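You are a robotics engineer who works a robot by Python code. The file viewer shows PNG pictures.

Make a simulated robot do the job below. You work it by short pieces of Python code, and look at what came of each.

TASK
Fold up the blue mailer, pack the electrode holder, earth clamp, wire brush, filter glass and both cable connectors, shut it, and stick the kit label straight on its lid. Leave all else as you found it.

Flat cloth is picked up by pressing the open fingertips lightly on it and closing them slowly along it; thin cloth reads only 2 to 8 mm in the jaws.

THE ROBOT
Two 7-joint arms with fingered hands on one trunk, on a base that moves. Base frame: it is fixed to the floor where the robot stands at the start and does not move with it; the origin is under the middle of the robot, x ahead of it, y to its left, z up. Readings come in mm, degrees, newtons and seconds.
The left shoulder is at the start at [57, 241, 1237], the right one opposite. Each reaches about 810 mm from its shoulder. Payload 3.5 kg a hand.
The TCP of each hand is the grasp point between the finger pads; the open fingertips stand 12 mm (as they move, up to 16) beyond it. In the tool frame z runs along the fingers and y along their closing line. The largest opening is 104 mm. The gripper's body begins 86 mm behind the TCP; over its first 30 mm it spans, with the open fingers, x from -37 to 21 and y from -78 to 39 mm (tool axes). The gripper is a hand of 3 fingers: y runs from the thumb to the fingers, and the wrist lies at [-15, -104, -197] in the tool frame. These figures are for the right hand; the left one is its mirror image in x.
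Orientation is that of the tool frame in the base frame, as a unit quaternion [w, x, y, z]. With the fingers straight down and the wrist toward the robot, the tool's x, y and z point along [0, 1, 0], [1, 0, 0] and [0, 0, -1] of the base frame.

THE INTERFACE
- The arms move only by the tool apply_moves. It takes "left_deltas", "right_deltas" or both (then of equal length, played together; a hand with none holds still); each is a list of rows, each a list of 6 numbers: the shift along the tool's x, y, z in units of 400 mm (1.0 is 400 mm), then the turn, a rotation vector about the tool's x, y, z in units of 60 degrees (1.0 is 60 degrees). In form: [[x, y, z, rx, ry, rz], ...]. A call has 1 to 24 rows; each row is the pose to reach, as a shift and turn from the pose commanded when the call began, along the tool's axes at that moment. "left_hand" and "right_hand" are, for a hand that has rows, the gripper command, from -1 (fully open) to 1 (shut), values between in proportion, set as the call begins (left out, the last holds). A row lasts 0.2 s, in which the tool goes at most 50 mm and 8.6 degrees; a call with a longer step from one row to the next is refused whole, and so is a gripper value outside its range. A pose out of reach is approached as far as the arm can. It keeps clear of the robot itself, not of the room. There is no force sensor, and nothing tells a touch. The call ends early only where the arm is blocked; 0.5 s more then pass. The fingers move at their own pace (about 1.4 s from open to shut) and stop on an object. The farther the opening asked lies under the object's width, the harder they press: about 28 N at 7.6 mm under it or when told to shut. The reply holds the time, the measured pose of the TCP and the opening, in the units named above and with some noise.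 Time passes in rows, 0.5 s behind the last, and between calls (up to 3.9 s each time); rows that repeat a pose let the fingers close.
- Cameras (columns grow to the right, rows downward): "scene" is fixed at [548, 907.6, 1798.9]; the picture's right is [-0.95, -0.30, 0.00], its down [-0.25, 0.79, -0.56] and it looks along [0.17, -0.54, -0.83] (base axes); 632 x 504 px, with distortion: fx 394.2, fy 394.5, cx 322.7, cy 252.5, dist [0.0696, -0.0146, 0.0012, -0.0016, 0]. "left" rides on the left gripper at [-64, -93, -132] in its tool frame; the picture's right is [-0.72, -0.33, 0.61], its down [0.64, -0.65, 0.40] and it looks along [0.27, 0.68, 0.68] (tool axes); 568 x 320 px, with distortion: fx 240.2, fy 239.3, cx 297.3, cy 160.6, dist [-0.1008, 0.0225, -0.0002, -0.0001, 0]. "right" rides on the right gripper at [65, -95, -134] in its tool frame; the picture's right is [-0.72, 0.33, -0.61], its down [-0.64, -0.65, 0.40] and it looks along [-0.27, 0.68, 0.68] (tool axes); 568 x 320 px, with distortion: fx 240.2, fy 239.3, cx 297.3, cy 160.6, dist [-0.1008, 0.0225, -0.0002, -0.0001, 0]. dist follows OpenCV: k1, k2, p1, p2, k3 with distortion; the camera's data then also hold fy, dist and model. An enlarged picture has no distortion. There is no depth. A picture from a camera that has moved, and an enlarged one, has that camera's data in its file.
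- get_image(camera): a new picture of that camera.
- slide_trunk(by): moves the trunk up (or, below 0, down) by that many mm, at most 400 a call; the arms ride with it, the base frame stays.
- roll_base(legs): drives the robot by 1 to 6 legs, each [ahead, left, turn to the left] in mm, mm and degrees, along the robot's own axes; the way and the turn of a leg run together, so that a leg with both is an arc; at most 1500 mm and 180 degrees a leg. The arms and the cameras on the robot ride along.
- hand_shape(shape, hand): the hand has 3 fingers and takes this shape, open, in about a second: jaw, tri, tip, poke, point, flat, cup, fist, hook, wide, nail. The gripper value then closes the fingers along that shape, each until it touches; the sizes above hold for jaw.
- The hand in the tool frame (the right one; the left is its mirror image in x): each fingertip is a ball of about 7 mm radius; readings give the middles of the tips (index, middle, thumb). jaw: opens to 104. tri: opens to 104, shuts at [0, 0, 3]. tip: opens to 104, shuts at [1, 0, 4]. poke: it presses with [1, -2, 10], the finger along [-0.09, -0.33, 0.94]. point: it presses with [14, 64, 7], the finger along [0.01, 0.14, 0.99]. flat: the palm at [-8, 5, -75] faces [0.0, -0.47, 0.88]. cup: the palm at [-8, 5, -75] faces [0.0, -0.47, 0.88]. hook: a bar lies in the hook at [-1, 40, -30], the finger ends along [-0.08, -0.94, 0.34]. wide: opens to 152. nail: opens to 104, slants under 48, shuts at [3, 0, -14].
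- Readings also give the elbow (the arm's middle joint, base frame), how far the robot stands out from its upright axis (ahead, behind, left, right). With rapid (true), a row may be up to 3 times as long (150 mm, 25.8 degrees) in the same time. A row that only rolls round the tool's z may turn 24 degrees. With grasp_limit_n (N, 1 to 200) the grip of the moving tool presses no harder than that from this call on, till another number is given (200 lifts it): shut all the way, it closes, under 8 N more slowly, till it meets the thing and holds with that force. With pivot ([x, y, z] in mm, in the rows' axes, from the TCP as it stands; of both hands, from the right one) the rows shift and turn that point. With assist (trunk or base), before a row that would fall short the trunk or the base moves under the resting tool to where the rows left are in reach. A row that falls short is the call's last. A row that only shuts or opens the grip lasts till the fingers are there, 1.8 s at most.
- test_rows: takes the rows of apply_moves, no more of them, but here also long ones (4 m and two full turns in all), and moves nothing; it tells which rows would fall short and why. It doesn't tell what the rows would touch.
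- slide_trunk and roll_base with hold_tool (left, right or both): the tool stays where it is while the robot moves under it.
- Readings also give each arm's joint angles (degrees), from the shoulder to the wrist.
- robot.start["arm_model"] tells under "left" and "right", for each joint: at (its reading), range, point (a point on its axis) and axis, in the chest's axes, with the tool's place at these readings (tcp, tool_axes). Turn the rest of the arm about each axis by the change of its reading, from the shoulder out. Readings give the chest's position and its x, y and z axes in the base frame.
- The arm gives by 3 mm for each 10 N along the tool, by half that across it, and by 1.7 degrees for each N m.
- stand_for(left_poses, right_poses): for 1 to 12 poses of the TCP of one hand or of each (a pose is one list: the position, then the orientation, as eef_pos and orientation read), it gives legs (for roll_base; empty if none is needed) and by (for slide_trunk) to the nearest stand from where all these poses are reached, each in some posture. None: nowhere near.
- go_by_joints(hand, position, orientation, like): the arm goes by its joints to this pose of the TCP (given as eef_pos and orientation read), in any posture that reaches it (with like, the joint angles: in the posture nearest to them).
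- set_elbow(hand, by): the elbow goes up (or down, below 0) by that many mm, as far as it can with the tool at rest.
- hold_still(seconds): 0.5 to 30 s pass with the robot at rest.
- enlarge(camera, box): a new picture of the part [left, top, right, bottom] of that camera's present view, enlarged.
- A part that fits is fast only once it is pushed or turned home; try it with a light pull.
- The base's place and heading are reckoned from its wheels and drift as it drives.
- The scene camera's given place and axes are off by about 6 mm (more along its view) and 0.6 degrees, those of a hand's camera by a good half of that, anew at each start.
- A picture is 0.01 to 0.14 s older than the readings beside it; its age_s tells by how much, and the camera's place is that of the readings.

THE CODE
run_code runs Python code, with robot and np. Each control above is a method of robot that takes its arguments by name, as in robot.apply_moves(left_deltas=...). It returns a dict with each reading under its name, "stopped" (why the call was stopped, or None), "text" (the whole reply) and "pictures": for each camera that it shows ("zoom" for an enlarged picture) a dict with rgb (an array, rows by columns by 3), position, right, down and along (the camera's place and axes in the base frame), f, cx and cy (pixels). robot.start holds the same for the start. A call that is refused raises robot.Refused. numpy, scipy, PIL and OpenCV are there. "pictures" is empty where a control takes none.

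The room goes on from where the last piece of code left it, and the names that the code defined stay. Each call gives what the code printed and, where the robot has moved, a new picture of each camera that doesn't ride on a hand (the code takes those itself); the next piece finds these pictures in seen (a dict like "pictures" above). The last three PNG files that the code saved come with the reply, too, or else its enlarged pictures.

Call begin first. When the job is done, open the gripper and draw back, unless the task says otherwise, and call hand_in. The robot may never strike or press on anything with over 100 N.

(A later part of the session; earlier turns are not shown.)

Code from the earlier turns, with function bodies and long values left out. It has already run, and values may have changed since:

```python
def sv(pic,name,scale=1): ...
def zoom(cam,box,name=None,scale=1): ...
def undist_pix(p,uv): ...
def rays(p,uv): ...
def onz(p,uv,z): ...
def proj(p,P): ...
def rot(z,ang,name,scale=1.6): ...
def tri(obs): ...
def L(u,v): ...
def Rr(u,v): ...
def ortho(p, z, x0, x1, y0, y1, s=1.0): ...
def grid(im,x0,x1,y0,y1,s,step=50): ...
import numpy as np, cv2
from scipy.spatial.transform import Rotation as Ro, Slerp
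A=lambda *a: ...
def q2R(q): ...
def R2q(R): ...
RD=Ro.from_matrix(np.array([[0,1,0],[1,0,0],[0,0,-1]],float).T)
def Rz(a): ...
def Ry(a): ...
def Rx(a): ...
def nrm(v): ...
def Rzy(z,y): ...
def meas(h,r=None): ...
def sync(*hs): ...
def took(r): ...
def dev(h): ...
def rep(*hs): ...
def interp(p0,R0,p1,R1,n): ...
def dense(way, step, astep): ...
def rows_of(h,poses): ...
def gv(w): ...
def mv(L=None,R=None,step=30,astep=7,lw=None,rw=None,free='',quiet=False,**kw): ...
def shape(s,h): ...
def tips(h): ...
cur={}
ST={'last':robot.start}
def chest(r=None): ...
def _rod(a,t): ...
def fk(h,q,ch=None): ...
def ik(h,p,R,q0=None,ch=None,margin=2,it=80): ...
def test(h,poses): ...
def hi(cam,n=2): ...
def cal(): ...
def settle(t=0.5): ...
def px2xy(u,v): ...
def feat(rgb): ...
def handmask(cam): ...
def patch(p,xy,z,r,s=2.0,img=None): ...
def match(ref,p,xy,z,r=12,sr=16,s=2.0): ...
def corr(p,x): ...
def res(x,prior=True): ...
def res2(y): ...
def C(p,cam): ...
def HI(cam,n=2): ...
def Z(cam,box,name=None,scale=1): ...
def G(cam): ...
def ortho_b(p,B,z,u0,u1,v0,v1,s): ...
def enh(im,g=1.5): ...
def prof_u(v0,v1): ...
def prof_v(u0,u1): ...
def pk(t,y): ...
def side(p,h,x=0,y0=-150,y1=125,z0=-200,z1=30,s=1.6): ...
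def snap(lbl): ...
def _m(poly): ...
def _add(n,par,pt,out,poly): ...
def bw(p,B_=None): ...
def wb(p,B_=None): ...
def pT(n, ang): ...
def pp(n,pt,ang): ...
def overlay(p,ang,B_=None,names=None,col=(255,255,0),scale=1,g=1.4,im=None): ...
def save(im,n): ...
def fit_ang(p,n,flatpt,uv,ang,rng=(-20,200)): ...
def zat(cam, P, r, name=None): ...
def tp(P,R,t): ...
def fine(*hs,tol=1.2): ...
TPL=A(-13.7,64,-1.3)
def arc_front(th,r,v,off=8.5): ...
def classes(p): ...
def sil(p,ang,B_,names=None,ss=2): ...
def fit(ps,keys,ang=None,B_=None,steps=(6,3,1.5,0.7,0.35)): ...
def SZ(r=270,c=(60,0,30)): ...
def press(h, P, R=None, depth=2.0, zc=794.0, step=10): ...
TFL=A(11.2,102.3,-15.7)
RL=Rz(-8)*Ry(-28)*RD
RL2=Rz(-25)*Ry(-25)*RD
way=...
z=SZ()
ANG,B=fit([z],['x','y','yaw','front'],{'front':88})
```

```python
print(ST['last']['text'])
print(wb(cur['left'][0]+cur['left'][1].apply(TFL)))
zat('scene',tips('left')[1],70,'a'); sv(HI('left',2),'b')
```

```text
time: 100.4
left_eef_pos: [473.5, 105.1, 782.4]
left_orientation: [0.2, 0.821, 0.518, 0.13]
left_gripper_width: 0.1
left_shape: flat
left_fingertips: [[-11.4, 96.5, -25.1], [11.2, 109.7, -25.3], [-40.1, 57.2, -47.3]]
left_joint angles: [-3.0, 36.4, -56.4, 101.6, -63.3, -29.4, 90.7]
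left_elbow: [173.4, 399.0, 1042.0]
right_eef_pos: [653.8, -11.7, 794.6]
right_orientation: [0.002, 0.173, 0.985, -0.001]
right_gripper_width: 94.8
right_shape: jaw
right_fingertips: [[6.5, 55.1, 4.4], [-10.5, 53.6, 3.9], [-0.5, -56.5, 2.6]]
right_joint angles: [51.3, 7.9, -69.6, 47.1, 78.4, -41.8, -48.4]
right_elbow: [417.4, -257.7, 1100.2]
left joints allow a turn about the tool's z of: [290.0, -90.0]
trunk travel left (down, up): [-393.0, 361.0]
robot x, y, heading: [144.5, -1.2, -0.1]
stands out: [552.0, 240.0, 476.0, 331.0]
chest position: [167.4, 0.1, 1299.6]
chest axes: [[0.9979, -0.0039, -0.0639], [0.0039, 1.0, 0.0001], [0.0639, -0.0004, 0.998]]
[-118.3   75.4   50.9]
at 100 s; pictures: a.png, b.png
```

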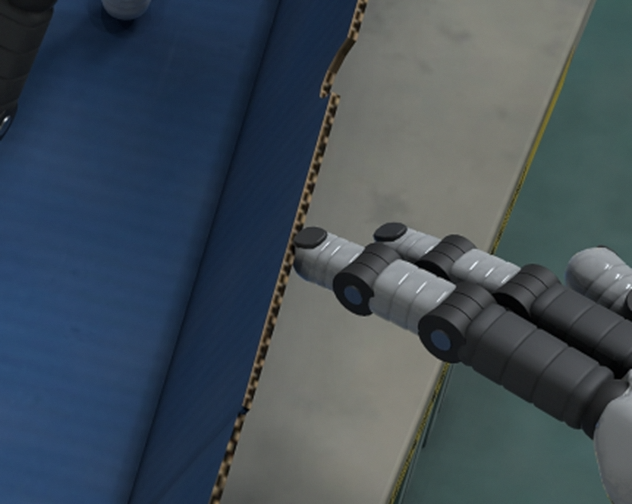

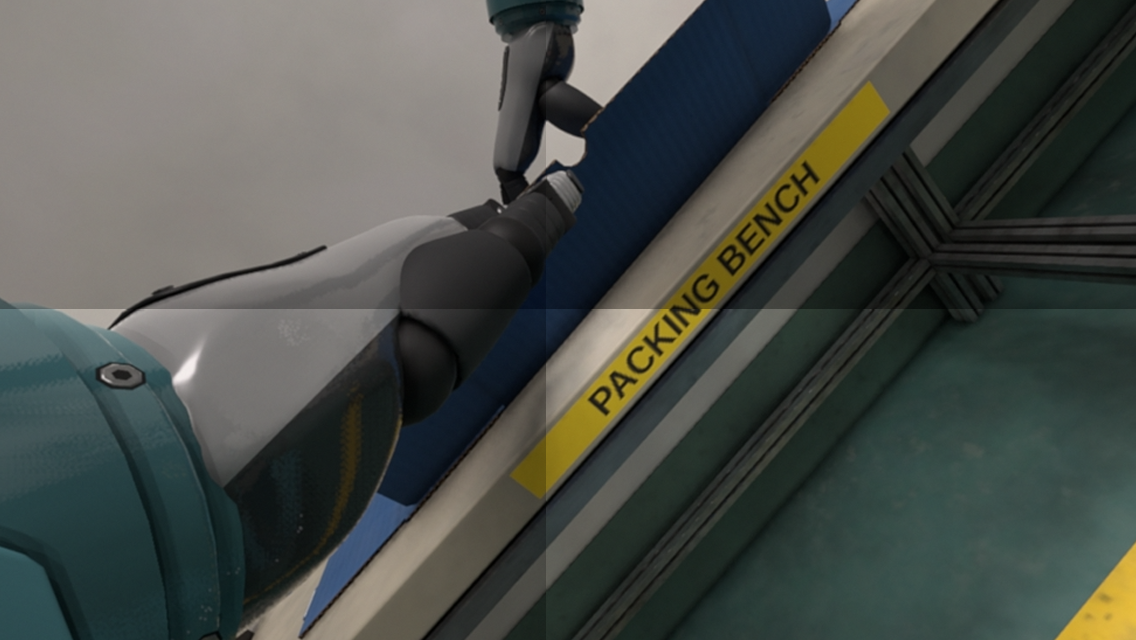

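```python
sync('left')
mv(L=(cur['left'][0]+A(-25,40,-25),None),step=8); print(wb(tips('left')),ST['last']['left_fingertips'])
z=SZ(); ANG,B=fit([z],['front','x','y','yaw'],{'front':60}); print(ANG,B)
settle(3)
z=SZ(); ANG,B=fit([z],['front','x','y','yaw']); print(ANG,B)
save(overlay(z,ANG,scale=1.5),'a')
```

```text
L pos [444.9 146.9 749.9] dev [-3.6  1.8 -7.5] ang [0.6 2.5 0.5] w 0.1 j [ -8  39 -53  97 -76 -26 105]
[[-161.5   96.8   33.6]
 [-142.4  112.1   33.2]
 [-214.3   89.4   37.1]] [[-11.4, 96.5, -25.1], [10.5, 106.3, -20.1], [-40.1, 57.2, -47.3]]
{'front': 61.1} [676.55, 8.0, -1.62]
{'front': 61.1} [676.55, 8.0, -1.62]
at 105 s; pictures: scene, a.png
```

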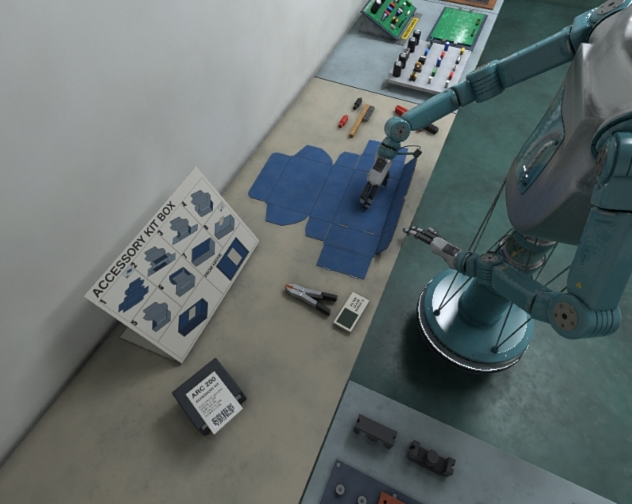

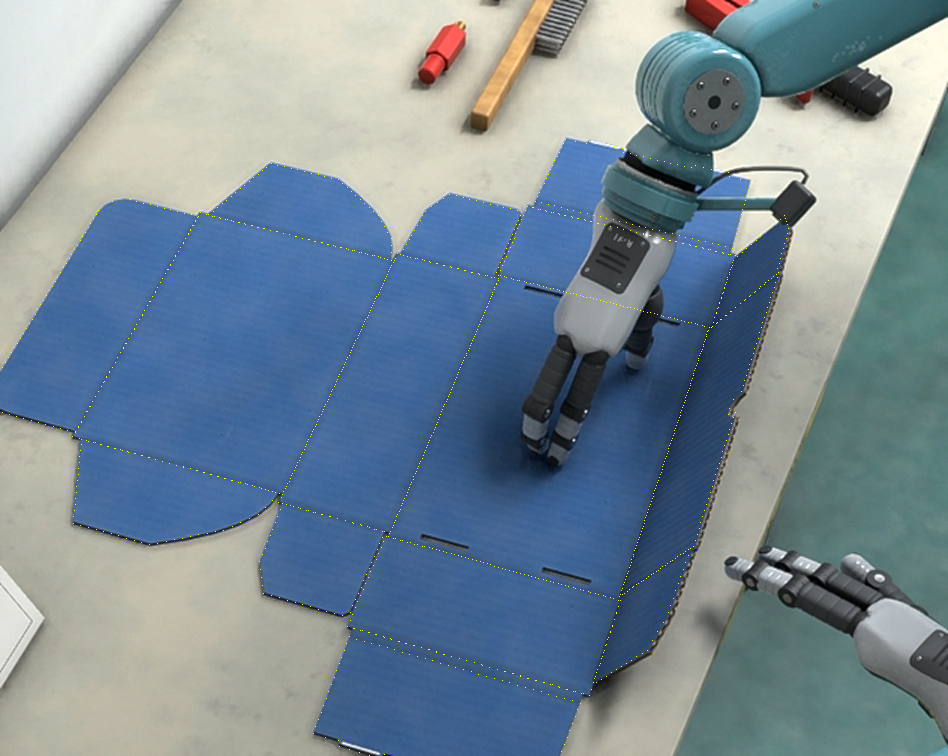

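```python
mv(R=(cur['right'][0]+A(0,0,25),None),quiet=True,free='r')
RR=Rz(88)*RD
mv(R=(bw((45,-10,45)),RR),quiet=True); shape('wide','right'); mv(rw=104,quiet=True); settle(0.6); sync('right'); print(ST['last']['right_fingertips'],ST['last']['right_gripper_width'])
print(wb(tips('right'))); rep('right')
```

```text
[[5.6, 81.8, -15.4], [-11.1, 83.0, -13.1], [0.4, -84.3, -14.9]] 152.0
[[ 18.1  66.7  55.9]
 [ 34.8  65.2  53.5]
 [ -2.9 -98.1  57.1]]
R pos [686.8  -7.4 821.3] dev [0. 0. 0.] ang [0. 0. 0.] w 152.0 j [ 61  -7 -64  14  93 -52 -79]
at 109 s; pictures: scene
```

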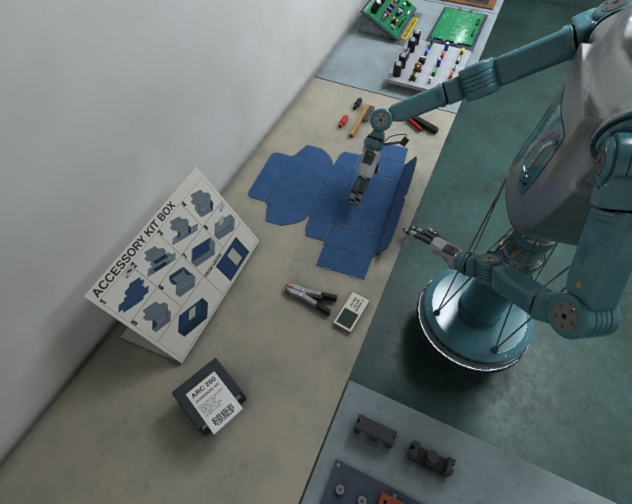

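```python
lib6=r'''
def mv(L=None,R=None,step=30,astep=7,lw=None,rw=None,free='',quiet=False,force=False,**kw):
    way={}
    if L is not None: way['left']=L if isinstance(L,list) else [L]
    if R is not None: way['right']=R if isinstance(R,list) else [R]
    if lw is not None and 'left' not in way: way['left']=[(None,None)]
    if rw is not None and 'right' not in way: way['right']=[(None,None)]
    D=dense(way,step,astep); n=len(next(iter(D.values()))); ok=True
    if not force and (L is not None or R is not None):
        idx=sorted(set(np.linspace(0,n-1,min(n,24)).round().astype(int)))
        t=robot.test_rows(**{h+'_deltas':rows_of(h,[D[h][i] for i in idx]) for h in D})['text']
        if 'fall short' in t:
            raise RuntimeError('NOT MOVED (%d rows): '%len(idx)+' | '.join(x for x in t.split('\n') if 'fingertips at' not in x)[:700])
    ch=max(1,int(np.ceil(n/24))); per=int(np.ceil(n/ch))
    for i in range(0,n,per):
        a={h+'_deltas':rows_of(h,D[h][i:i+per]) for h in D}
        if i==0:
            if lw is not None: a['left_hand']=gv(lw)
            if rw is not None: a['right_hand']=gv(rw)
        r=took(robot.apply_moves(**a,**kw))
        for h in D: cur[h]=D[h][i:i+per][-1]
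        first=r['text'].split('time:')[0].strip()
        if first: print('TEXT:',first[:600])
        odd=[k for k in r if k not in robot.start and 'joints allow' not in k]
        if odd: print({k:r[k] for k in odd})
        big=max(np.linalg.norm(dev(h)[0]) for h in D)
        if r.get('stopped') or big>22:
            rep(*D); sync(*D); raise RuntimeError('stopped or far off: %s %.0f'%(r.get('stopped'),big))
    if not quiet: rep(*D)
    if 'l' in free: sync('left')
    if 'r' in free: sync('right')
    return ok
def trunk(by,hold='both'):
    r=took(robot.slide_trunk(by=by,hold_tool=hold) if hold else robot.slide_trunk(by=by)); rep(); print('chest',r['chest position'],'pitch',round(np.degrees(np.arcsin(-r['chest axes'][0][2])),1))
'''
open('lib6.py','w').write(lib6); exec(lib6)
mv(L=(cur['left'][0]+A(0,60,40),None),free='l')
trunk(-110); sync()
mv(R=(bw((45,0,20)),RR),free='r'); print(wb(tips('right')))
```

```text
L pos [447.2 205.3 789.4] dev [-1.3  0.2 -8. ] ang [0.6 2.5 0.5] w 0.1 j [-11  52 -49 107 -74 -25 110]
L pos [448.1 205.8 789.5] dev [0.9 0.5 0.1] ang [0. 0. 0.] w 0.1 j [-13  70 -48 134 -56 -38  95]
R pos [687.4  -7.3 821.4] dev [0.6 0.1 0.1] ang [ 0.1 -0.  -0. ] w 152.0 j [ 69  16 -73  67  84 -56 -39]
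chest [194.9, 0.1, 1190.4] pitch 8.0
R pos [719.8   7.6 799.4] dev [-1.7  0.9 -0.6] ang [0.  0.1 0.3] w 152.0 j [ 72   1 -69  35  93 -62 -68]
[[ 37.8  82.6  34.8]
 [ 54.5  83.8  32.5]
 [ 42.7 -83.5  34.3]]
at 113 s; pictures: scene
```

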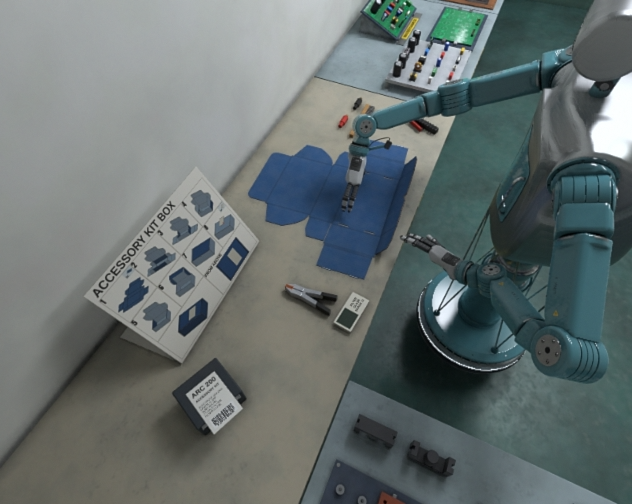

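```python
mv(R=(bw((45,0,2)),RR),step=8); print(wb(tips('right')))
mv(R=(bw((45,0,-10)),RR),step=5); print(wb(tips('right')),ST['last']['right_fingertips'])
mv(R=(cur['right'][0]+A(-30,0,0),None),step=5); print(wb(tips('right')),ST['last']['right_fingertips'])
z=SZ(); ANG,B=fit([z],['x','y','yaw','front']); print(ANG,B)
save(overlay(z,ANG),'a')
```

```text
R pos [722.5   7.  781.5] dev [ 1.   0.3 -0.5] ang [-0.  -0.1 -0.1] w 152.0 j [ 71  -1 -69  30  94 -61 -72]
[[ 41.   82.1  16.9]
 [ 57.7  83.2  14.6]
 [ 44.9 -84.   16.4]]
R pos [724.3   7.2 774.8] dev [2.8 0.5 4.8] ang [ 0.6 -0.2  0.1] w 152.0 j [ 72  -4 -71  22  99 -60 -78]
[[ 42.6  82.2  11. ]
 [ 58.1  84.8  10.9]
 [ 46.1 -83.6   9.7]] [[5.6, 81.8, -15.4], [-9.9, 84.5, -15.2], [1.1, -84.0, -15.8]]
R pos [695.3   7.  774.5] dev [3.8 0.3 4.5] ang [ 0.9 -0.5 -0.4] w 152.0 j [ 69   8 -77  48  96 -54 -62]
[[ 14.2  81.1  11.2]
 [ 30.9  81.8   9.9]
 [ 16.4 -84.7   8.9]] [[5.6, 81.8, -15.4], [-11.1, 82.7, -14.0], [1.1, -84.0, -15.8]]
{'front': 61.1} [672.4, 8.0, -1.73]
at 117 s; pictures: scene, a.png
```

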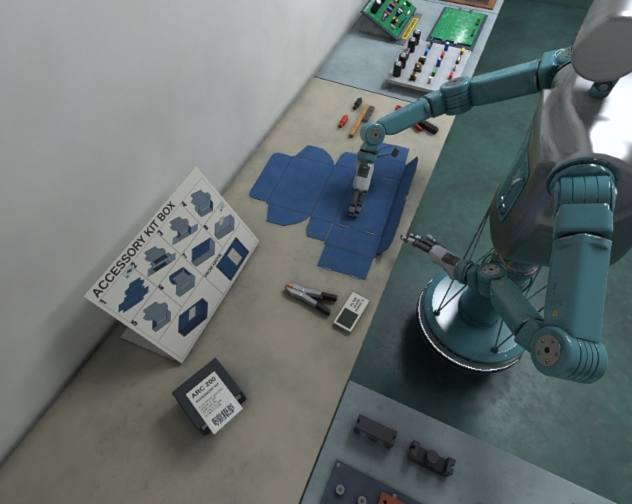

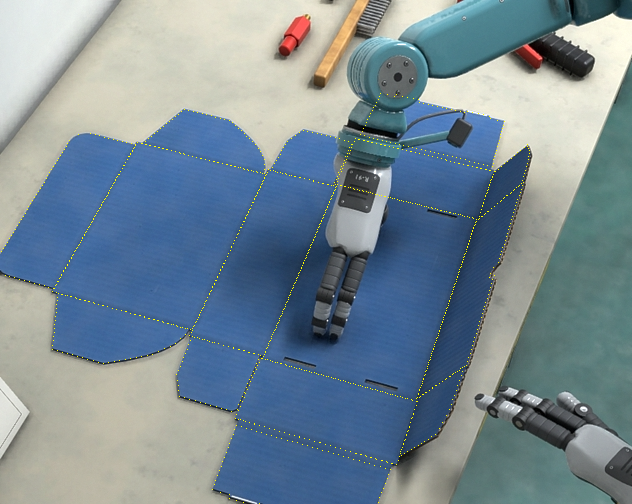

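```python
shape('point','left'); sync('left')
RL=Rz(-30)*Ry(-35)*RD
mv(L=tp(arc_front(55,48,60,off=25),RL,TPL),free='l'); print(wb(tips('left')[0]),wb(arc_front(55,48,60,off=25)))
for t in (75,95,115):
    mv(L=[tp(arc_front(tt,48,60),RL,TPL) for tt in (t-10,t)],step=6); print(t,wb(tips('left')[0]),wb(arc_front(t,48,60)),ST['last']['left_fingertips'][0])
z=SZ(); ANG,B=fit([z],['x','y','yaw','front'],{'front':112}); print(ANG,B)
save(overlay(z,ANG,scale=1.3),'a')
mv(L=[tp(arc_front(tt,48,60),RL,TPL) for tt in (100,85,70)]+[tp(arc_front(55,48,60,off=25),RL,TPL)],step=8)
z=SZ(); ANG,B=fit([z],['x','y','yaw','front'],{'front':80}); print(ANG,B)
save(overlay(z,ANG,scale=1.3),'b')
```

```text
L pos [505.6 110.4 765.7] dev [-1.4  0.8 -3. ] ang [ 0.1  0.  -0.1] w 0.1 j [ -1  47 -53 120 -60 -29  87]
[-131.5   59.9   21.6] [-129.4   60.    26.5]
L pos [535.6 108.6 789.3] dev [ 1.3 -0.2  1.4] ang [ 0.1  0.  -0.1] w 95.8 j [  7  48 -55 122 -47 -30  80]
75 [-102.9   61.2   43.3] [-102.    60.    45.7] [-13.4, 59.8, 0.3]
L pos [551.7 108.2 795.8] dev [ 1.  -0.1  3.5] ang [ 0.  -0.  -0.4] w 95.8 j [ 10  48 -55 121 -43 -30  78]
95 [-84.9  59.1  51.8] [-85.7  60.   50.1] [-14.2, 63.2, 0.3]
L pos [566.7 108.6 795.5] dev [-0.8  0.8  4.7] ang [ 0.1 -0.4 -0.6] w 0.2 j [ 13  48 -55 119 -41 -29  77]
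115 [-70.2  59.8  51.7] [-68.8  60.   48.6] [-14.2, 63.2, 0.3]
{'front': 118.0} [672.4, 8.0, -1.73]
L pos [507.4 109.1 770.7] dev [ 0.4 -0.5  2. ] ang [-0.  -0.1  0. ] w 95.9 j [  0  47 -53 121 -57 -29  85]
{'front': 77.0} [673.1, 8.0, -1.73]
at 127 s; pictures: scene, a.png, b.png
```

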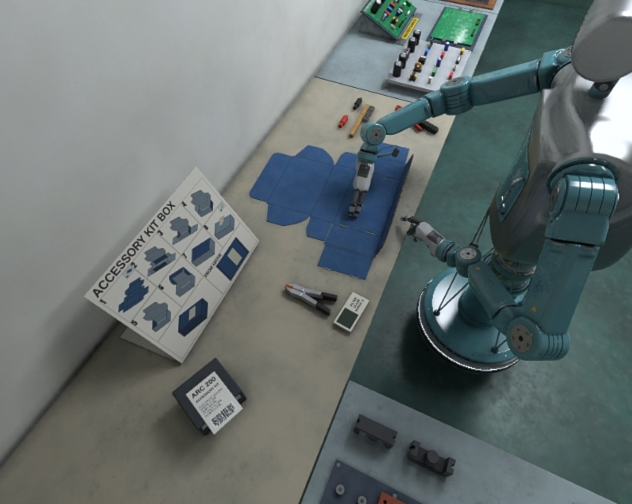

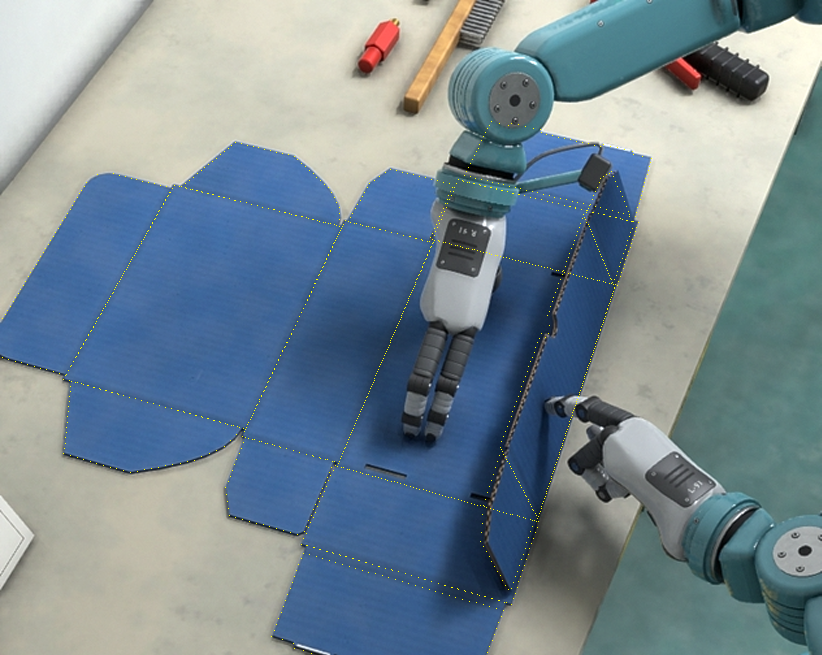

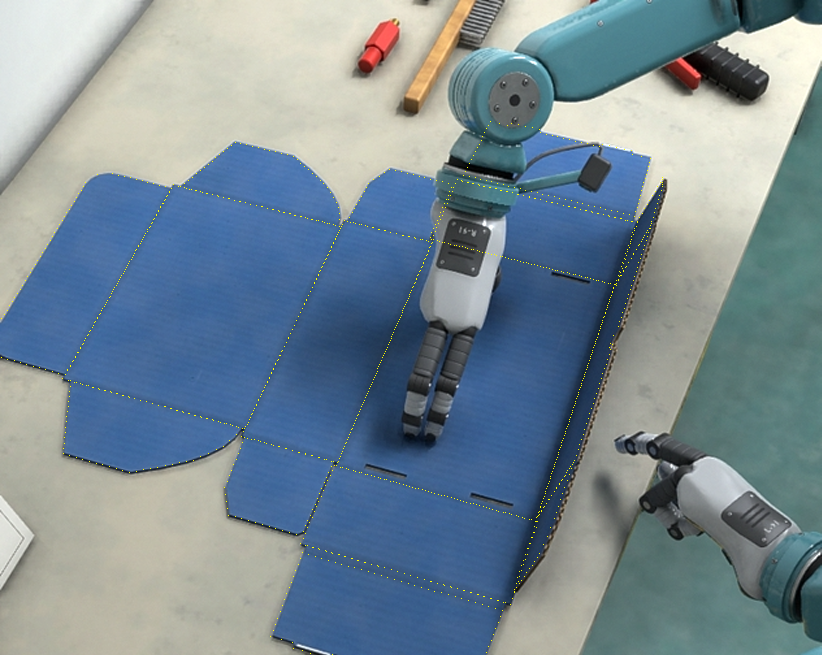

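```python
mv(L=[tp(arc_front(tt,48,60),RL,TPL) for tt in (70,85,100,110,120,129)],step=8); print(wb(tips('left')[0]))
z=SZ(); ANG,B=fit([z],['front','x','y','yaw'],{'front':130}); print(ANG,B)
save(overlay(z,ANG,scale=1.3),'a')
mv(L=[tp(arc_front(tt,48,60),RL,TPL) for tt in (115,100,85,70)]+[tp(arc_front(55,48,60,off=25),RL,TPL)],step=8)
z=SZ(); ANG,B=fit([z],['front','x','y','yaw'],{'front':90}); print(ANG,B)
save(overlay(z,ANG,scale=1.3),'b')
```

```text
L pos [577.1 107.9 789.9] dev [-2.1  0.5  3.5] ang [-0.1 -0.4 -0.4] w 0.0 j [ 14  46 -55 116 -40 -27  77]
[-58.7  59.8  47.5]
{'front': 130.0} [672.4, 8.0, -1.73]
L pos [507.2 110.4 770.1] dev [0.2 0.8 1.4] ang [-0.1 -0.  -0.1] w 0.0 j [ -1  47 -52 121 -57 -29  85]
{'front': 102.0} [673.55, 7.3, -1.52]
at 133 s; pictures: scene, a.png, b.png
```

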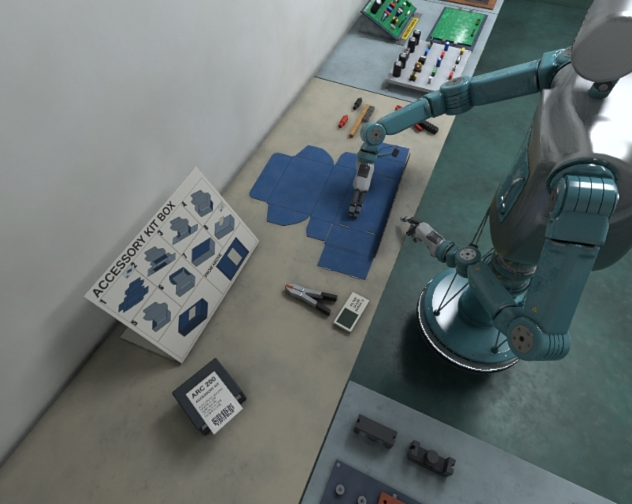

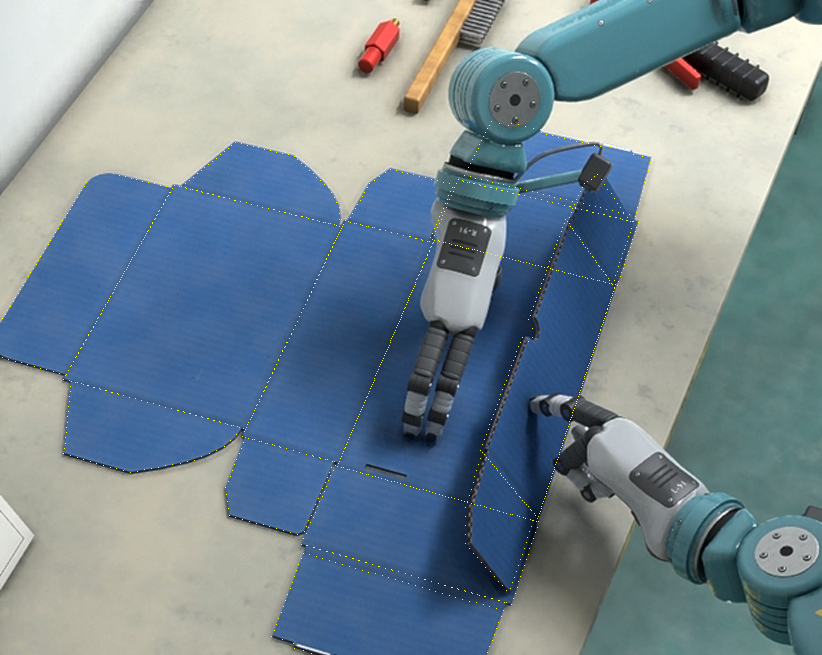

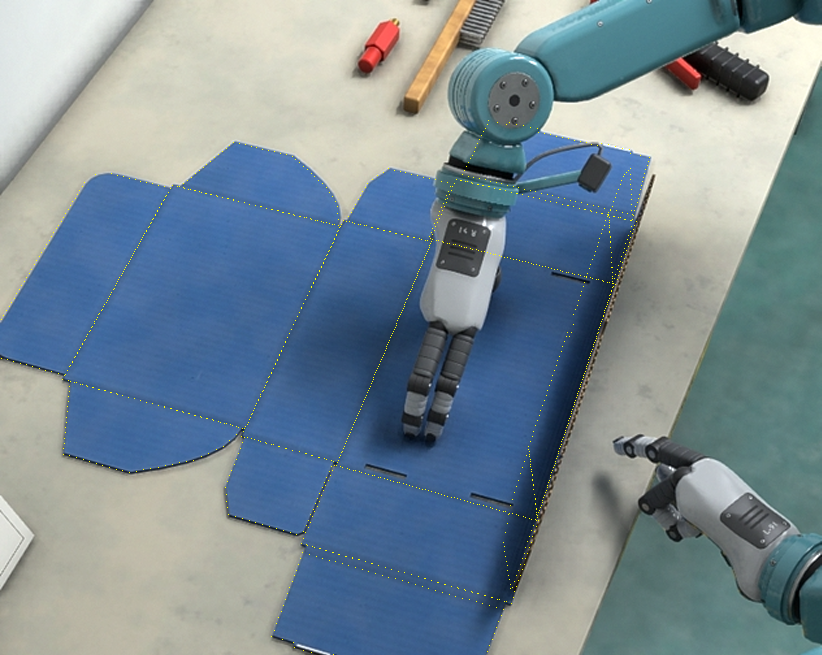

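```python
B=[672.7,8.0,-1.73]
for a in (82,85,88,91): print(a,proj(z,bw(pp('fr',[-145,-207.5,0],{'front':a})))*1.3,proj(z,bw(pp('front',[-162.6,10,0],{'front':a})))*1.3)
ANG={'front':86}
pr=HI('right'); pl=HI('left')
save(overlay(pr,ANG),'a'); save(overlay(pl,ANG),'b'); save(overlay(zat('scene',bw((-81,0,40)),130),ANG,scale=1.3),'c')
```

```text
82 [[656.7 174.7]] [[603.6 340.8]]
85 [[653.  173.5]] [[598.4 339. ]]
88 [[649.2 172.4]] [[593.1 337.4]]
91 [[645.3 171.5]] [[587.7 336. ]]
at 133 s; pictures: a.png, b.png, c.png
```

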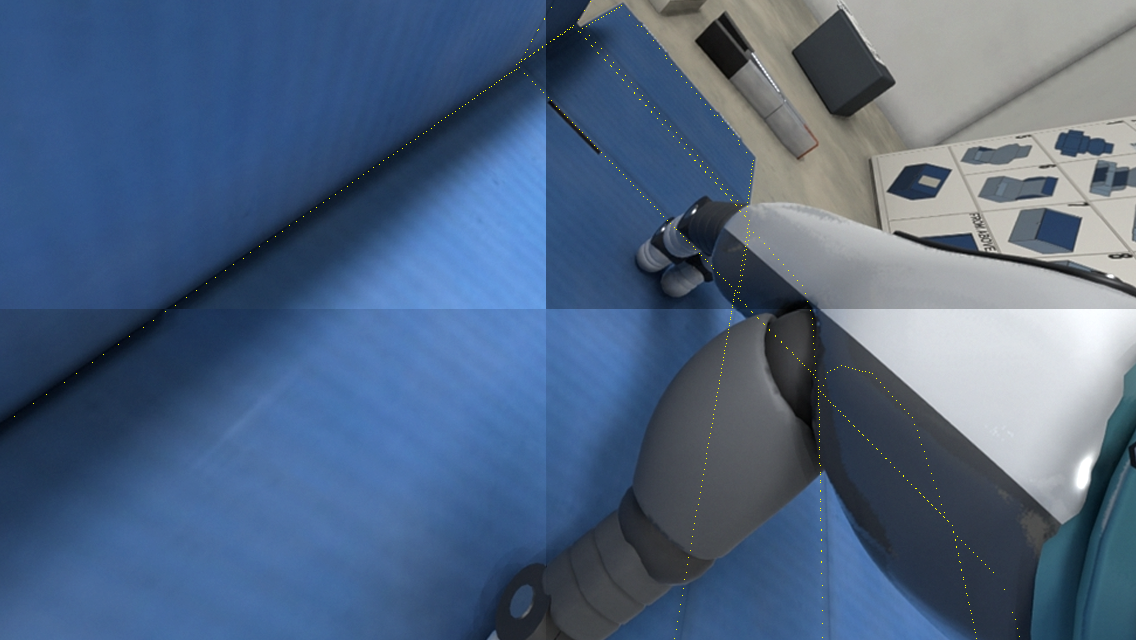

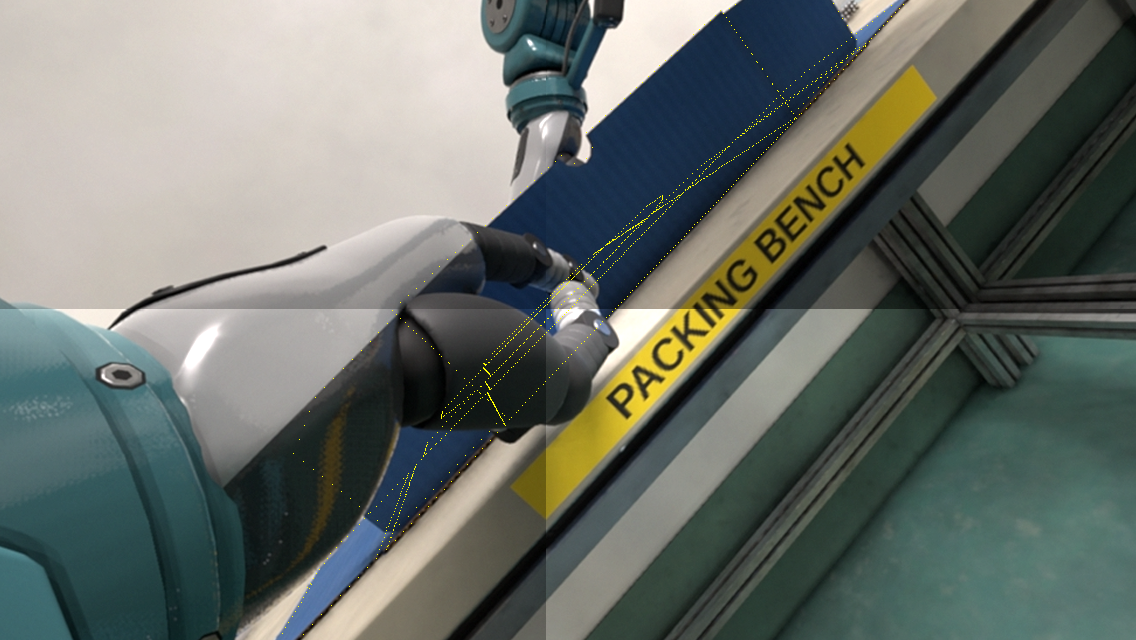

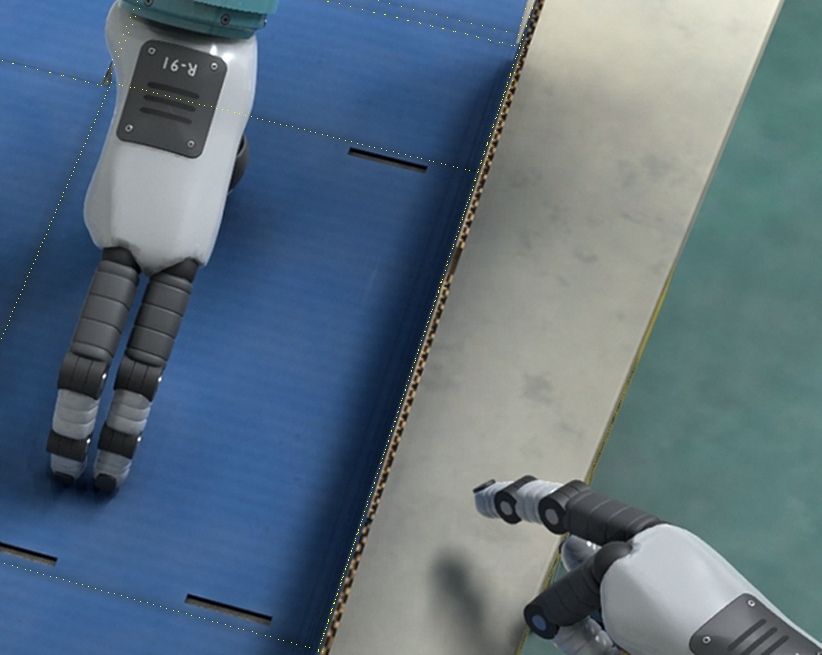

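```python
mv(L=[tp(arc_front(tt,48,60),RL,TPL) for tt in (75,85,100,110,120,130,140)],step=8); print(wb(tips('left')[0]))
z=SZ(); print([ (a,(proj(z,bw(pp('fl',[-145,207.5,0],{'front':a})))*1.3).round()) for a in (135,140,145)])
save(overlay(z,{'front':140},scale=1.3),'a')
mv(L=[tp(arc_front(tt,48,60),RL,TPL) for tt in (125,110,95,80)]+[tp(arc_front(60,48,60,off=25),RL,TPL)],step=8)
ANG={'front':90}
save(overlay(zat('scene',bw((-81,0,40)),150),ANG,scale=1.3),'b')
```

```text
L pos [585.1 106.8 783.7] dev [-1.4 -0.4  2.6] ang [-0.3 -0.6 -0.2] w 0.0 j [ 14  45 -55 114 -42 -26  78]
[-52.1  58.9  41.5]
[(135, array([[458., 544.]])), (140, array([[453., 546.]])), (145, array([[448., 548.]]))]
L pos [511.8 111.5 775. ] dev [2.2 2.  2.2] ang [ 0.1 -0.1  0.2] w 0.0 j [  0  48 -52 121 -56 -29  84]
at 140 s; pictures: scene, a.png, b.png
```

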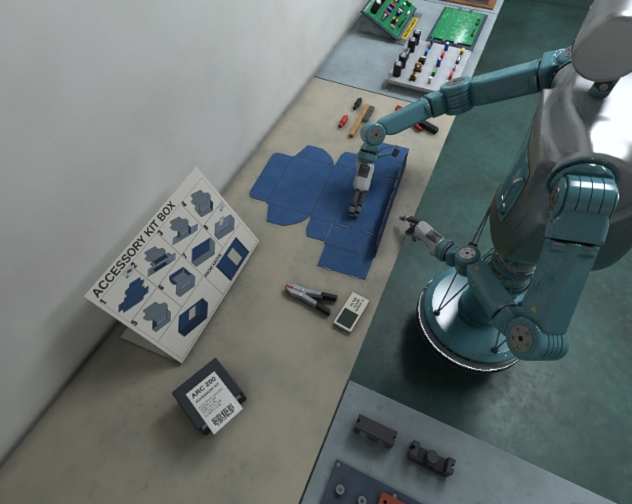

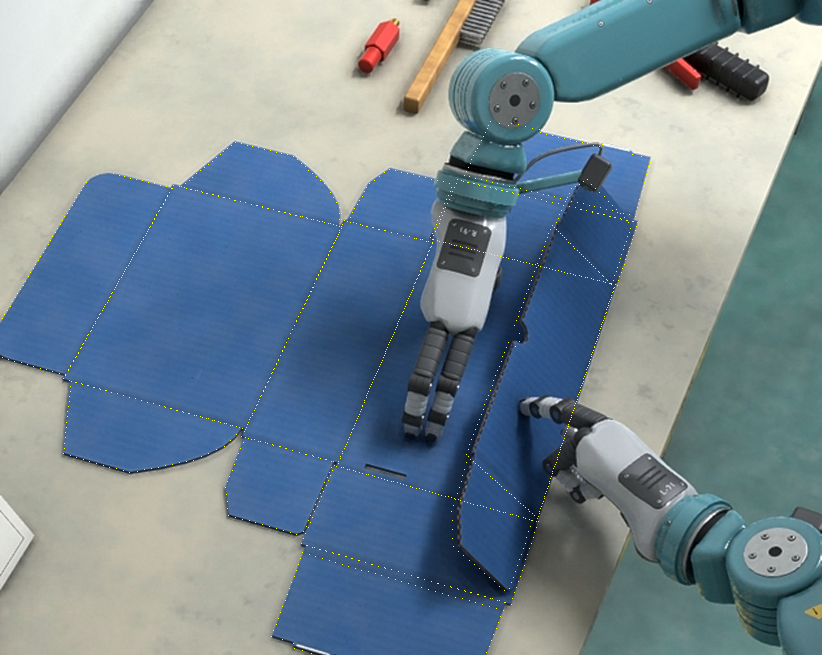

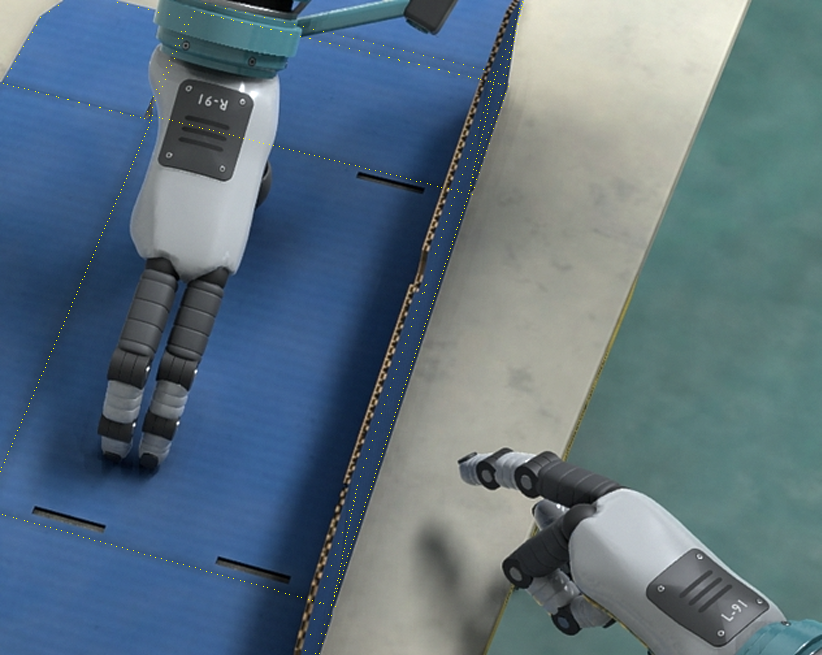

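```python
ANG={'front':93}
FT=nrm([0,.78,.62]); NT=nrm([0,-.62,.78])
def Rfn(f,n):
    f=nrm(f); n=np.array(n,float); n=nrm(n-f*(n@f))
    return Ro.from_matrix(np.array([f,n,np.cross(f,n)]).T@np.array([FT,NT,np.cross(FT,NT)]))
def bd(d): return Rz(B[2]).apply(np.array(d,float))
def back_pose(th,r=68,v=108,uo=12,zo=22,tilt=15,off=8.5):
    t=np.radians(th); e=A(np.cos(t),0,np.sin(t)); n=A(-np.sin(t),0,np.cos(t))
    P=A(81.4,v,1.5)+r*e-off*n
    b0=A(np.tan(np.radians(uo)),1,np.tan(np.radians(zo)))
    b1=A(0,1,0)+np.tan(np.radians(20))*e-np.tan(np.radians(tilt))*n
    w=np.clip((th-15)/55,0,1); b=(1-w)*b0+w*b1
    return tp(bw(P),Rfn(bd(-b),bd(n)),TFL)
def chest_at(x,y,hd,z):
    pit=np.polyval(np.polyfit([1300,1238,1190],[3.7,5.9,8.0],2),z)
    return A(x,y,0)+Rz(hd).apply([362*np.sin(np.radians(pit)),0,z]),(Rz(hd)*Ry(pit)).as_matrix()
def score(h,path,ch,seeds):
    best=None
    for q in seeds:
        qs=[];E=0
        for p,R in path:
            q,e=ik(h,p,R,q,ch,margin=6); qs.append(q); E=max(E,e)
        if best is None or E<best[0]: best=(E,np.array(qs))
        if E<1: break
    return best
R0=back_pose(0)[1]
path=[tp(bw((160,225,10)),R0,TFL)]+[back_pose(t) for t in (13,30,50,70,90,110,135)]
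seeds=[[40,40,-40,60,a,b,c] for a,b,c in((90,-80,0),(90,-80,90),(90,-80,-90),(-90,80,0),(-90,80,100),(-90,80,-100))]
for st in [(230,100,-15,1100),(230,120,-20,1050),(250,150,-15,1100),(250,100,-25,1100),(240,150,0,1050)]:
    ch=chest_at(*st); E,qs=score('left',path,ch,seeds); print(st,round(E,1)); print(qs[[0,1,3,5,7]].round())
    E,qs=score('right',[(bw((0,0,-6)),Rz(70)*RD),(bw((0,-245,-6)),RD)],ch,[ST['last']['right_joint angles']]); print('  R',round(E,1),qs.round().tolist())
print(robot.stand_for(left_poses=[[*map(float,p),*R2q(R)] for p,R in path],right_poses=[[*map(float,bw((0,0,-6))),*R2q(Rz(70)*RD)]]))
```

```text
(230, 100, -15, 1100) 0.2
[[  70.   41.  -58.   22.  148. -107.   68.]
 [  63.   41.  -56.   52.  148.  -86.   64.]
 [  71.   34.  -65.   33.  152. -109.   25.]
 [  65.   54.  -61.   75.  143.  -87.    3.]
 [  49.   75.  -57.  114.  126.  -48.  -23.]]
  R 0.1 [[79.0, 25.0, -84.0, 102.0, 75.0, -53.0, -12.0], [68.0, 59.0, -74.0, 121.0, 38.0, -62.0, 54.0]]
(230, 120, -20, 1050) 0.3
[[  48.   55.  -21.   60.  139.  -97.   87.]
 [  47.   47.  -23.   75.  133.  -84.   83.]
 [  52.   40.  -20.   64.  134. -105.   49.]
 [  41.   48.  -11.   92.  125.  -98.   26.]
 [   9.   52.   10.  127.  104.  -77.    1.]]
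  R 0.3 [[87.0, 22.0, -81.0, 104.0, 80.0, -59.0, -11.0], [80.0, 56.0, -75.0, 123.0, 47.0, -67.0, 50.0]]
(250, 150, -15, 1100) 0.3
[[  52.   39.  -24.   51.  127.  -97.   84.]
 [  50.   31.  -26.   63.  122.  -86.   78.]
 [  56.   26.  -25.   49.  123. -107.   40.]
 [  44.   34.  -21.   83.  114.  -98.   22.]
 [  20.   43.  -12.  120.   93.  -75.   -1.]]
  R 0.1 [[77.0, 35.0, -83.0, 108.0, 78.0, -53.0, -16.0], [66.0, 68.0, -73.0, 121.0, 43.0, -54.0, 48.0]]
(250, 100, -25, 1100) 0.1
[[  35.   58.  -19.   53.  143. -100.   76.]
 [  33.   52.  -20.   72.  138.  -84.   72.]
 [  40.   46.  -17.   61.  136. -106.   39.]
 [  22.   55.   -5.   91.  128.  -95.   14.]
 [ -16.   52.   22.  124.  106.  -72.  -13.]]
  R 0.0 [[80.0, 13.0, -86.0, 95.0, 77.0, -55.0, -17.0], [72.0, 45.0, -77.0, 116.0, 39.0, -64.0, 49.0]]
(240, 150, 0, 1050) 0.3
[[  75.   20.  -37.   35.  123. -100.   85.]
 [  71.   12.  -39.   48.  120.  -89.   80.]
 [  83.    6.  -54.   22.  136. -109.   33.]
 [  74.   24.  -53.   71.  127.  -91.   19.]
 [  62.   41.  -51.  112.  102.  -66.    5.]]
  R 0.1 [[80.0, 61.0, -76.0, 129.0, 77.0, -54.0, -4.0], [71.0, 101.0, -77.0, 137.0, 47.0, -45.0, 56.0]]
{'stopped': None, 'text': 'legs: [[225.0, 75.0, 0.0], [0.0, 0.0, -15.0]]\nby: -100.0', 'legs': [[225.0, 75.0, 0.0], [0.0, 0.0, -15.0]], 'by': -100.0, 'pictures': {}}
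at 140 s; pictures: scene
```

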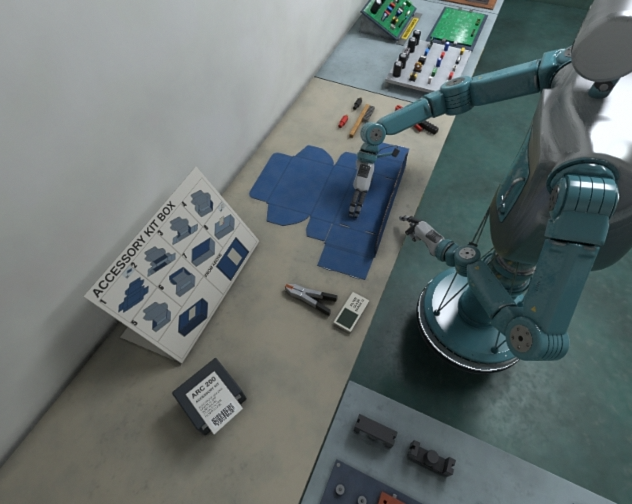

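```python
Bsave=list(B)
for Bt in ([630,0,20],[620,-20,25]):
  B=Bt
  R0=back_pose(0)[1]
  path=[tp(bw((155,230,18)),R0,TFL)]+[back_pose(t) for t in (13,30,50,70,90,110,135)]
  for st in [(144,0,0,1130),(190,0,0,1150),(190,50,0,1150),(190,50,-10,1150)]:
    ch=chest_at(*st); E,qs=score('left',path,ch,seeds); print(Bt,st,round(E,1),qs[[0,3,7]].round().tolist())
    E,qs=score('right',[(bw((-81,0,48)),Rz(B[2])*RD),(bw((-81,0,150)),Rz(B[2])*Ry(-10)*RD),(bw((0,0,-6)),Rz(70+B[2])*RD),(bw((0,-245,-6)),Rz(B[2])*RD)],ch,[ST['last']['right_joint angles']]); print('  R',round(E,1),qs.round().tolist())
B=Bsave
```

```text
[630, 0, 20] (144, 0, 0, 1130) 0.2 [[50.0, 39.0, -20.0, 40.0, 124.0, -99.0, 78.0], [63.0, 25.0, -34.0, 24.0, 126.0, -109.0, 26.0], [21.0, 53.0, -22.0, 113.0, 98.0, -59.0, -5.0]]
  R 9.9 [[64.0, 26.0, -77.0, 130.0, 25.0, -95.0, 69.0], [77.0, 24.0, -73.0, 138.0, 33.0, -104.0, 74.0], [80.0, 24.0, -89.0, 87.0, 91.0, -49.0, -35.0], [76.0, 53.0, -86.0, 99.0, 49.0, -46.0, 40.0]]
[630, 0, 20] (190, 0, 0, 1150) 0.3 [[38.0, 45.0, -21.0, 53.0, 132.0, -93.0, 77.0], [47.0, 29.0, -24.0, 46.0, 124.0, -104.0, 32.0], [5.0, 47.0, -10.0, 118.0, 92.0, -64.0, -7.0]]
  R 30.6 [[55.0, 26.0, -79.0, 135.0, 17.0, -98.0, 70.0], [93.0, 20.0, -92.0, 138.0, 41.0, -100.0, 94.0], [99.0, 20.0, -123.0, 95.0, 107.0, -22.0, -31.0], [90.0, 55.0, -112.0, 107.0, 38.0, -38.0, 61.0]]
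[630, 0, 20] (190, 50, 0, 1150) 0.3 [[33.0, 42.0, -19.0, 65.0, 130.0, -85.0, 82.0], [44.0, 26.0, -24.0, 54.0, 122.0, -98.0, 36.0], [10.0, 42.0, -18.0, 121.0, 82.0, -63.0, 2.0]]
  R 53.8 [[60.0, 37.0, -82.0, 138.0, 22.0, -92.0, 71.0], [104.0, 30.0, -99.0, 138.0, 50.0, -86.0, 92.0], [99.0, 29.0, -123.0, 99.0, 109.0, -24.0, -39.0], [96.0, 60.0, -119.0, 105.0, 43.0, -30.0, 55.0]]
[630, 0, 20] (190, 50, -10, 1150) 0.3 [[13.0, 56.0, -10.0, 73.0, 144.0, -79.0, 76.0], [30.0, 40.0, -17.0, 67.0, 131.0, -92.0, 36.0], [-11.0, 50.0, -2.0, 128.0, 87.0, -53.0, -0.0]]
  R 22.6 [[59.0, 27.0, -80.0, 132.0, 22.0, -89.0, 63.0], [80.0, 24.0, -81.0, 138.0, 36.0, -94.0, 73.0], [83.0, 20.0, -100.0, 87.0, 99.0, -44.0, -43.0], [84.0, 46.0, -101.0, 95.0, 53.0, -36.0, 37.0]]
[620, -20, 25] (144, 0, 0, 1130) 0.2 [[31.0, 47.0, -16.0, 68.0, 134.0, -82.0, 84.0], [44.0, 31.0, -21.0, 57.0, 125.0, -96.0, 39.0], [10.0, 46.0, -14.0, 123.0, 84.0, -61.0, 6.0]]
  R 26.4 [[64.0, 34.0, -77.0, 135.0, 27.0, -89.0, 64.0], [89.0, 33.0, -81.0, 138.0, 44.0, -90.0, 75.0], [85.0, 27.0, -97.0, 89.0, 101.0, -46.0, -44.0], [88.0, 53.0, -101.0, 95.0, 59.0, -36.0, 33.0]]
[620, -20, 25] (190, 0, 0, 1150) 0.2 [[20.0, 51.0, -15.0, 75.0, 138.0, -79.0, 80.0], [34.0, 34.0, -21.0, 67.0, 127.0, -92.0, 38.0], [-1.0, 47.0, -11.0, 127.0, 82.0, -56.0, 3.0]]
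  R 49.5 [[58.0, 33.0, -81.0, 138.0, 21.0, -92.0, 67.0], [98.0, 27.0, -94.0, 138.0, 48.0, -88.0, 87.0], [96.0, 25.0, -119.0, 97.0, 109.0, -27.0, -40.0], [94.0, 55.0, -116.0, 103.0, 46.0, -31.0, 51.0]]
[620, -20, 25] (190, 50, 0, 1150) 0.3 [[18.0, 49.0, -16.0, 83.0, 135.0, -71.0, 83.0], [33.0, 31.0, -23.0, 73.0, 125.0, -85.0, 41.0], [6.0, 44.0, -23.0, 129.0, 71.0, -54.0, 14.0]]
  R 67.0 [[70.0, 45.0, -90.0, 138.0, 29.0, -79.0, 70.0], [125.0, 37.0, -120.0, 138.0, 56.0, -57.0, 87.0], [98.0, 33.0, -121.0, 100.0, 114.0, -28.0, -50.0], [103.0, 57.0, -129.0, 100.0, 53.0, -21.0, 46.0]]
[620, -20, 25] (190, 50, -10, 1150) 0.2 [[-6.0, 60.0, -3.0, 89.0, 151.0, -65.0, 72.0], [18.0, 44.0, -16.0, 83.0, 135.0, -79.0, 37.0], [-14.0, 55.0, -9.0, 136.0, 73.0, -40.0, 15.0]]
  R 35.2 [[60.0, 35.0, -80.0, 135.0, 25.0, -83.0, 58.0], [92.0, 34.0, -89.0, 138.0, 45.0, -77.0, 71.0], [87.0, 22.0, -106.0, 88.0, 109.0, -42.0, -53.0], [96.0, 43.0, -119.0, 89.0, 67.0, -24.0, 29.0]]
at 140 s; pictures: none, as the robot has not moved
```

```python
sync('left')
mv(L=[(A(500,200,860),None),(A(560,330,900),Rz(-40)*Ry(-20)*RD)],free='l')
mv(R=(cur['right'][0]+A(0,0,130),None),step=20,free='r')
shape('jaw','right')
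mv(R=(bw((-78,0,125)),Rz(B[2])*Ry(-3)*RD),rw=50,free='r')
z=SZ(); ANG,B=fit([z],['x','y','yaw']); print(ANG,B)
mv(R=(bw((-78,0,50)),None),step=15); fine('right'); print(wb(tips('right')))
save(overlay(SZ(200,(0,0,30)),ANG,scale=1.3),'a')
```

```text
L pos [561.4 329.6 899.9] dev [ 1.4 -0.4 -0.1] ang [-0.3  0.1  0.2] w 0.0 j [-28  67  21 121  95 -33 -36]
R pos [691.5   7.7 900.2] dev [-0.   1.   0.2] ang [-0.  -0.2 -0.2] w 151.8 j [ 80  15 -77  67  96 -63 -44]
R pos [594.3   8.1 902.6] dev [-0.4 -2.3 -2.4] ang [ 0.1 -0.3  0.1] w 49.6 j [  72   13  -84  114   26 -103   90]
{'front': 93.0} [672.7, 8.0, -1.73]
R pos [596.2   9.8 830.9] dev [ 1.5 -0.6  0.9] ang [-0.2  0.3 -0.2] w 49.6 j [ 66  13 -90 106  18 -94  92]
[[ -44.5    5.8   49.1]
 [ -44.6  -10.5   49.3]
 [-110.2   -0.2   46.4]]
at 152 s; pictures: scene, a.png
```

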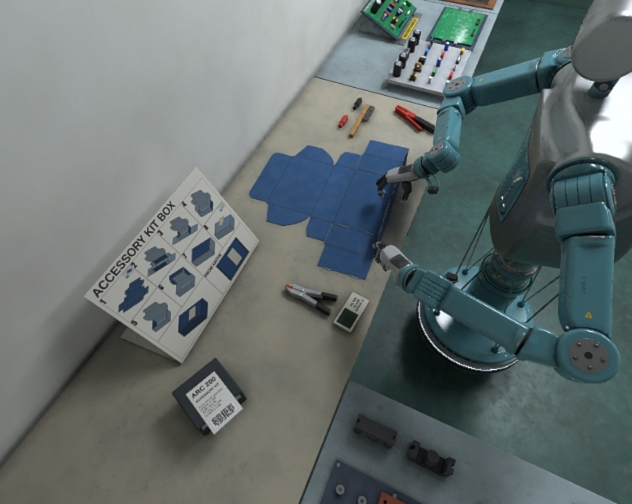

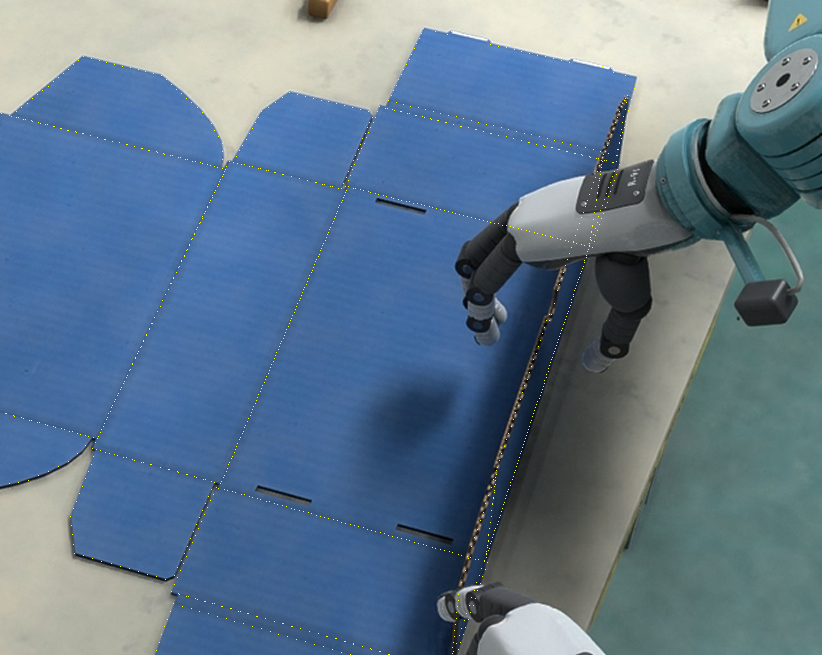

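```python
mv(L=(cur['left'][0]+A(0,40,30),None),free='l',quiet=True)
mv(rw=0); print(wb(tips('right')))
def carry(h,B0,B1,dz=0,n=6):
    p,R=cur[h]; loc=wb(p,B0); out=[]
    for i in range(1,n+1):
        Bi=np.array(B0)+(np.array(B1)-np.array(B0))*i/n
        out.append((bw(loc,Bi)+A(0,0,dz),Rz(Bi[2]-B0[2])*R))
    return out
Bt=[630,-8,20]
mv(R=carry('right',B,Bt,dz=3),step=8,astep=2)
z=SZ(); ANG,B=fit([z],['x','y','yaw'],B_=Bt); print(ANG,B)
save(overlay(z,ANG,scale=1.3),'a')
```

```text
R pos [595.7  10.4 830.9] dev [1.  0.  0.9] ang [-0.1 -0.1 -0.2] w 0.0 j [ 66  13 -90 107  18 -94  93]
[[-74.8   1.9  47.1]
 [-73.4 -11.   48.5]
 [-86.   -0.4  46.7]]
R pos [555.5 -33.3 834.8] dev [-1.2  1.4  1.8] ang [0.  0.3 0.1] w 0.0 j [ 69  30 -95 124  19 -79  80]
{'front': 93.0} [631.05, -14.35, 14.81]
at 158 s; pictures: scene, a.png
```

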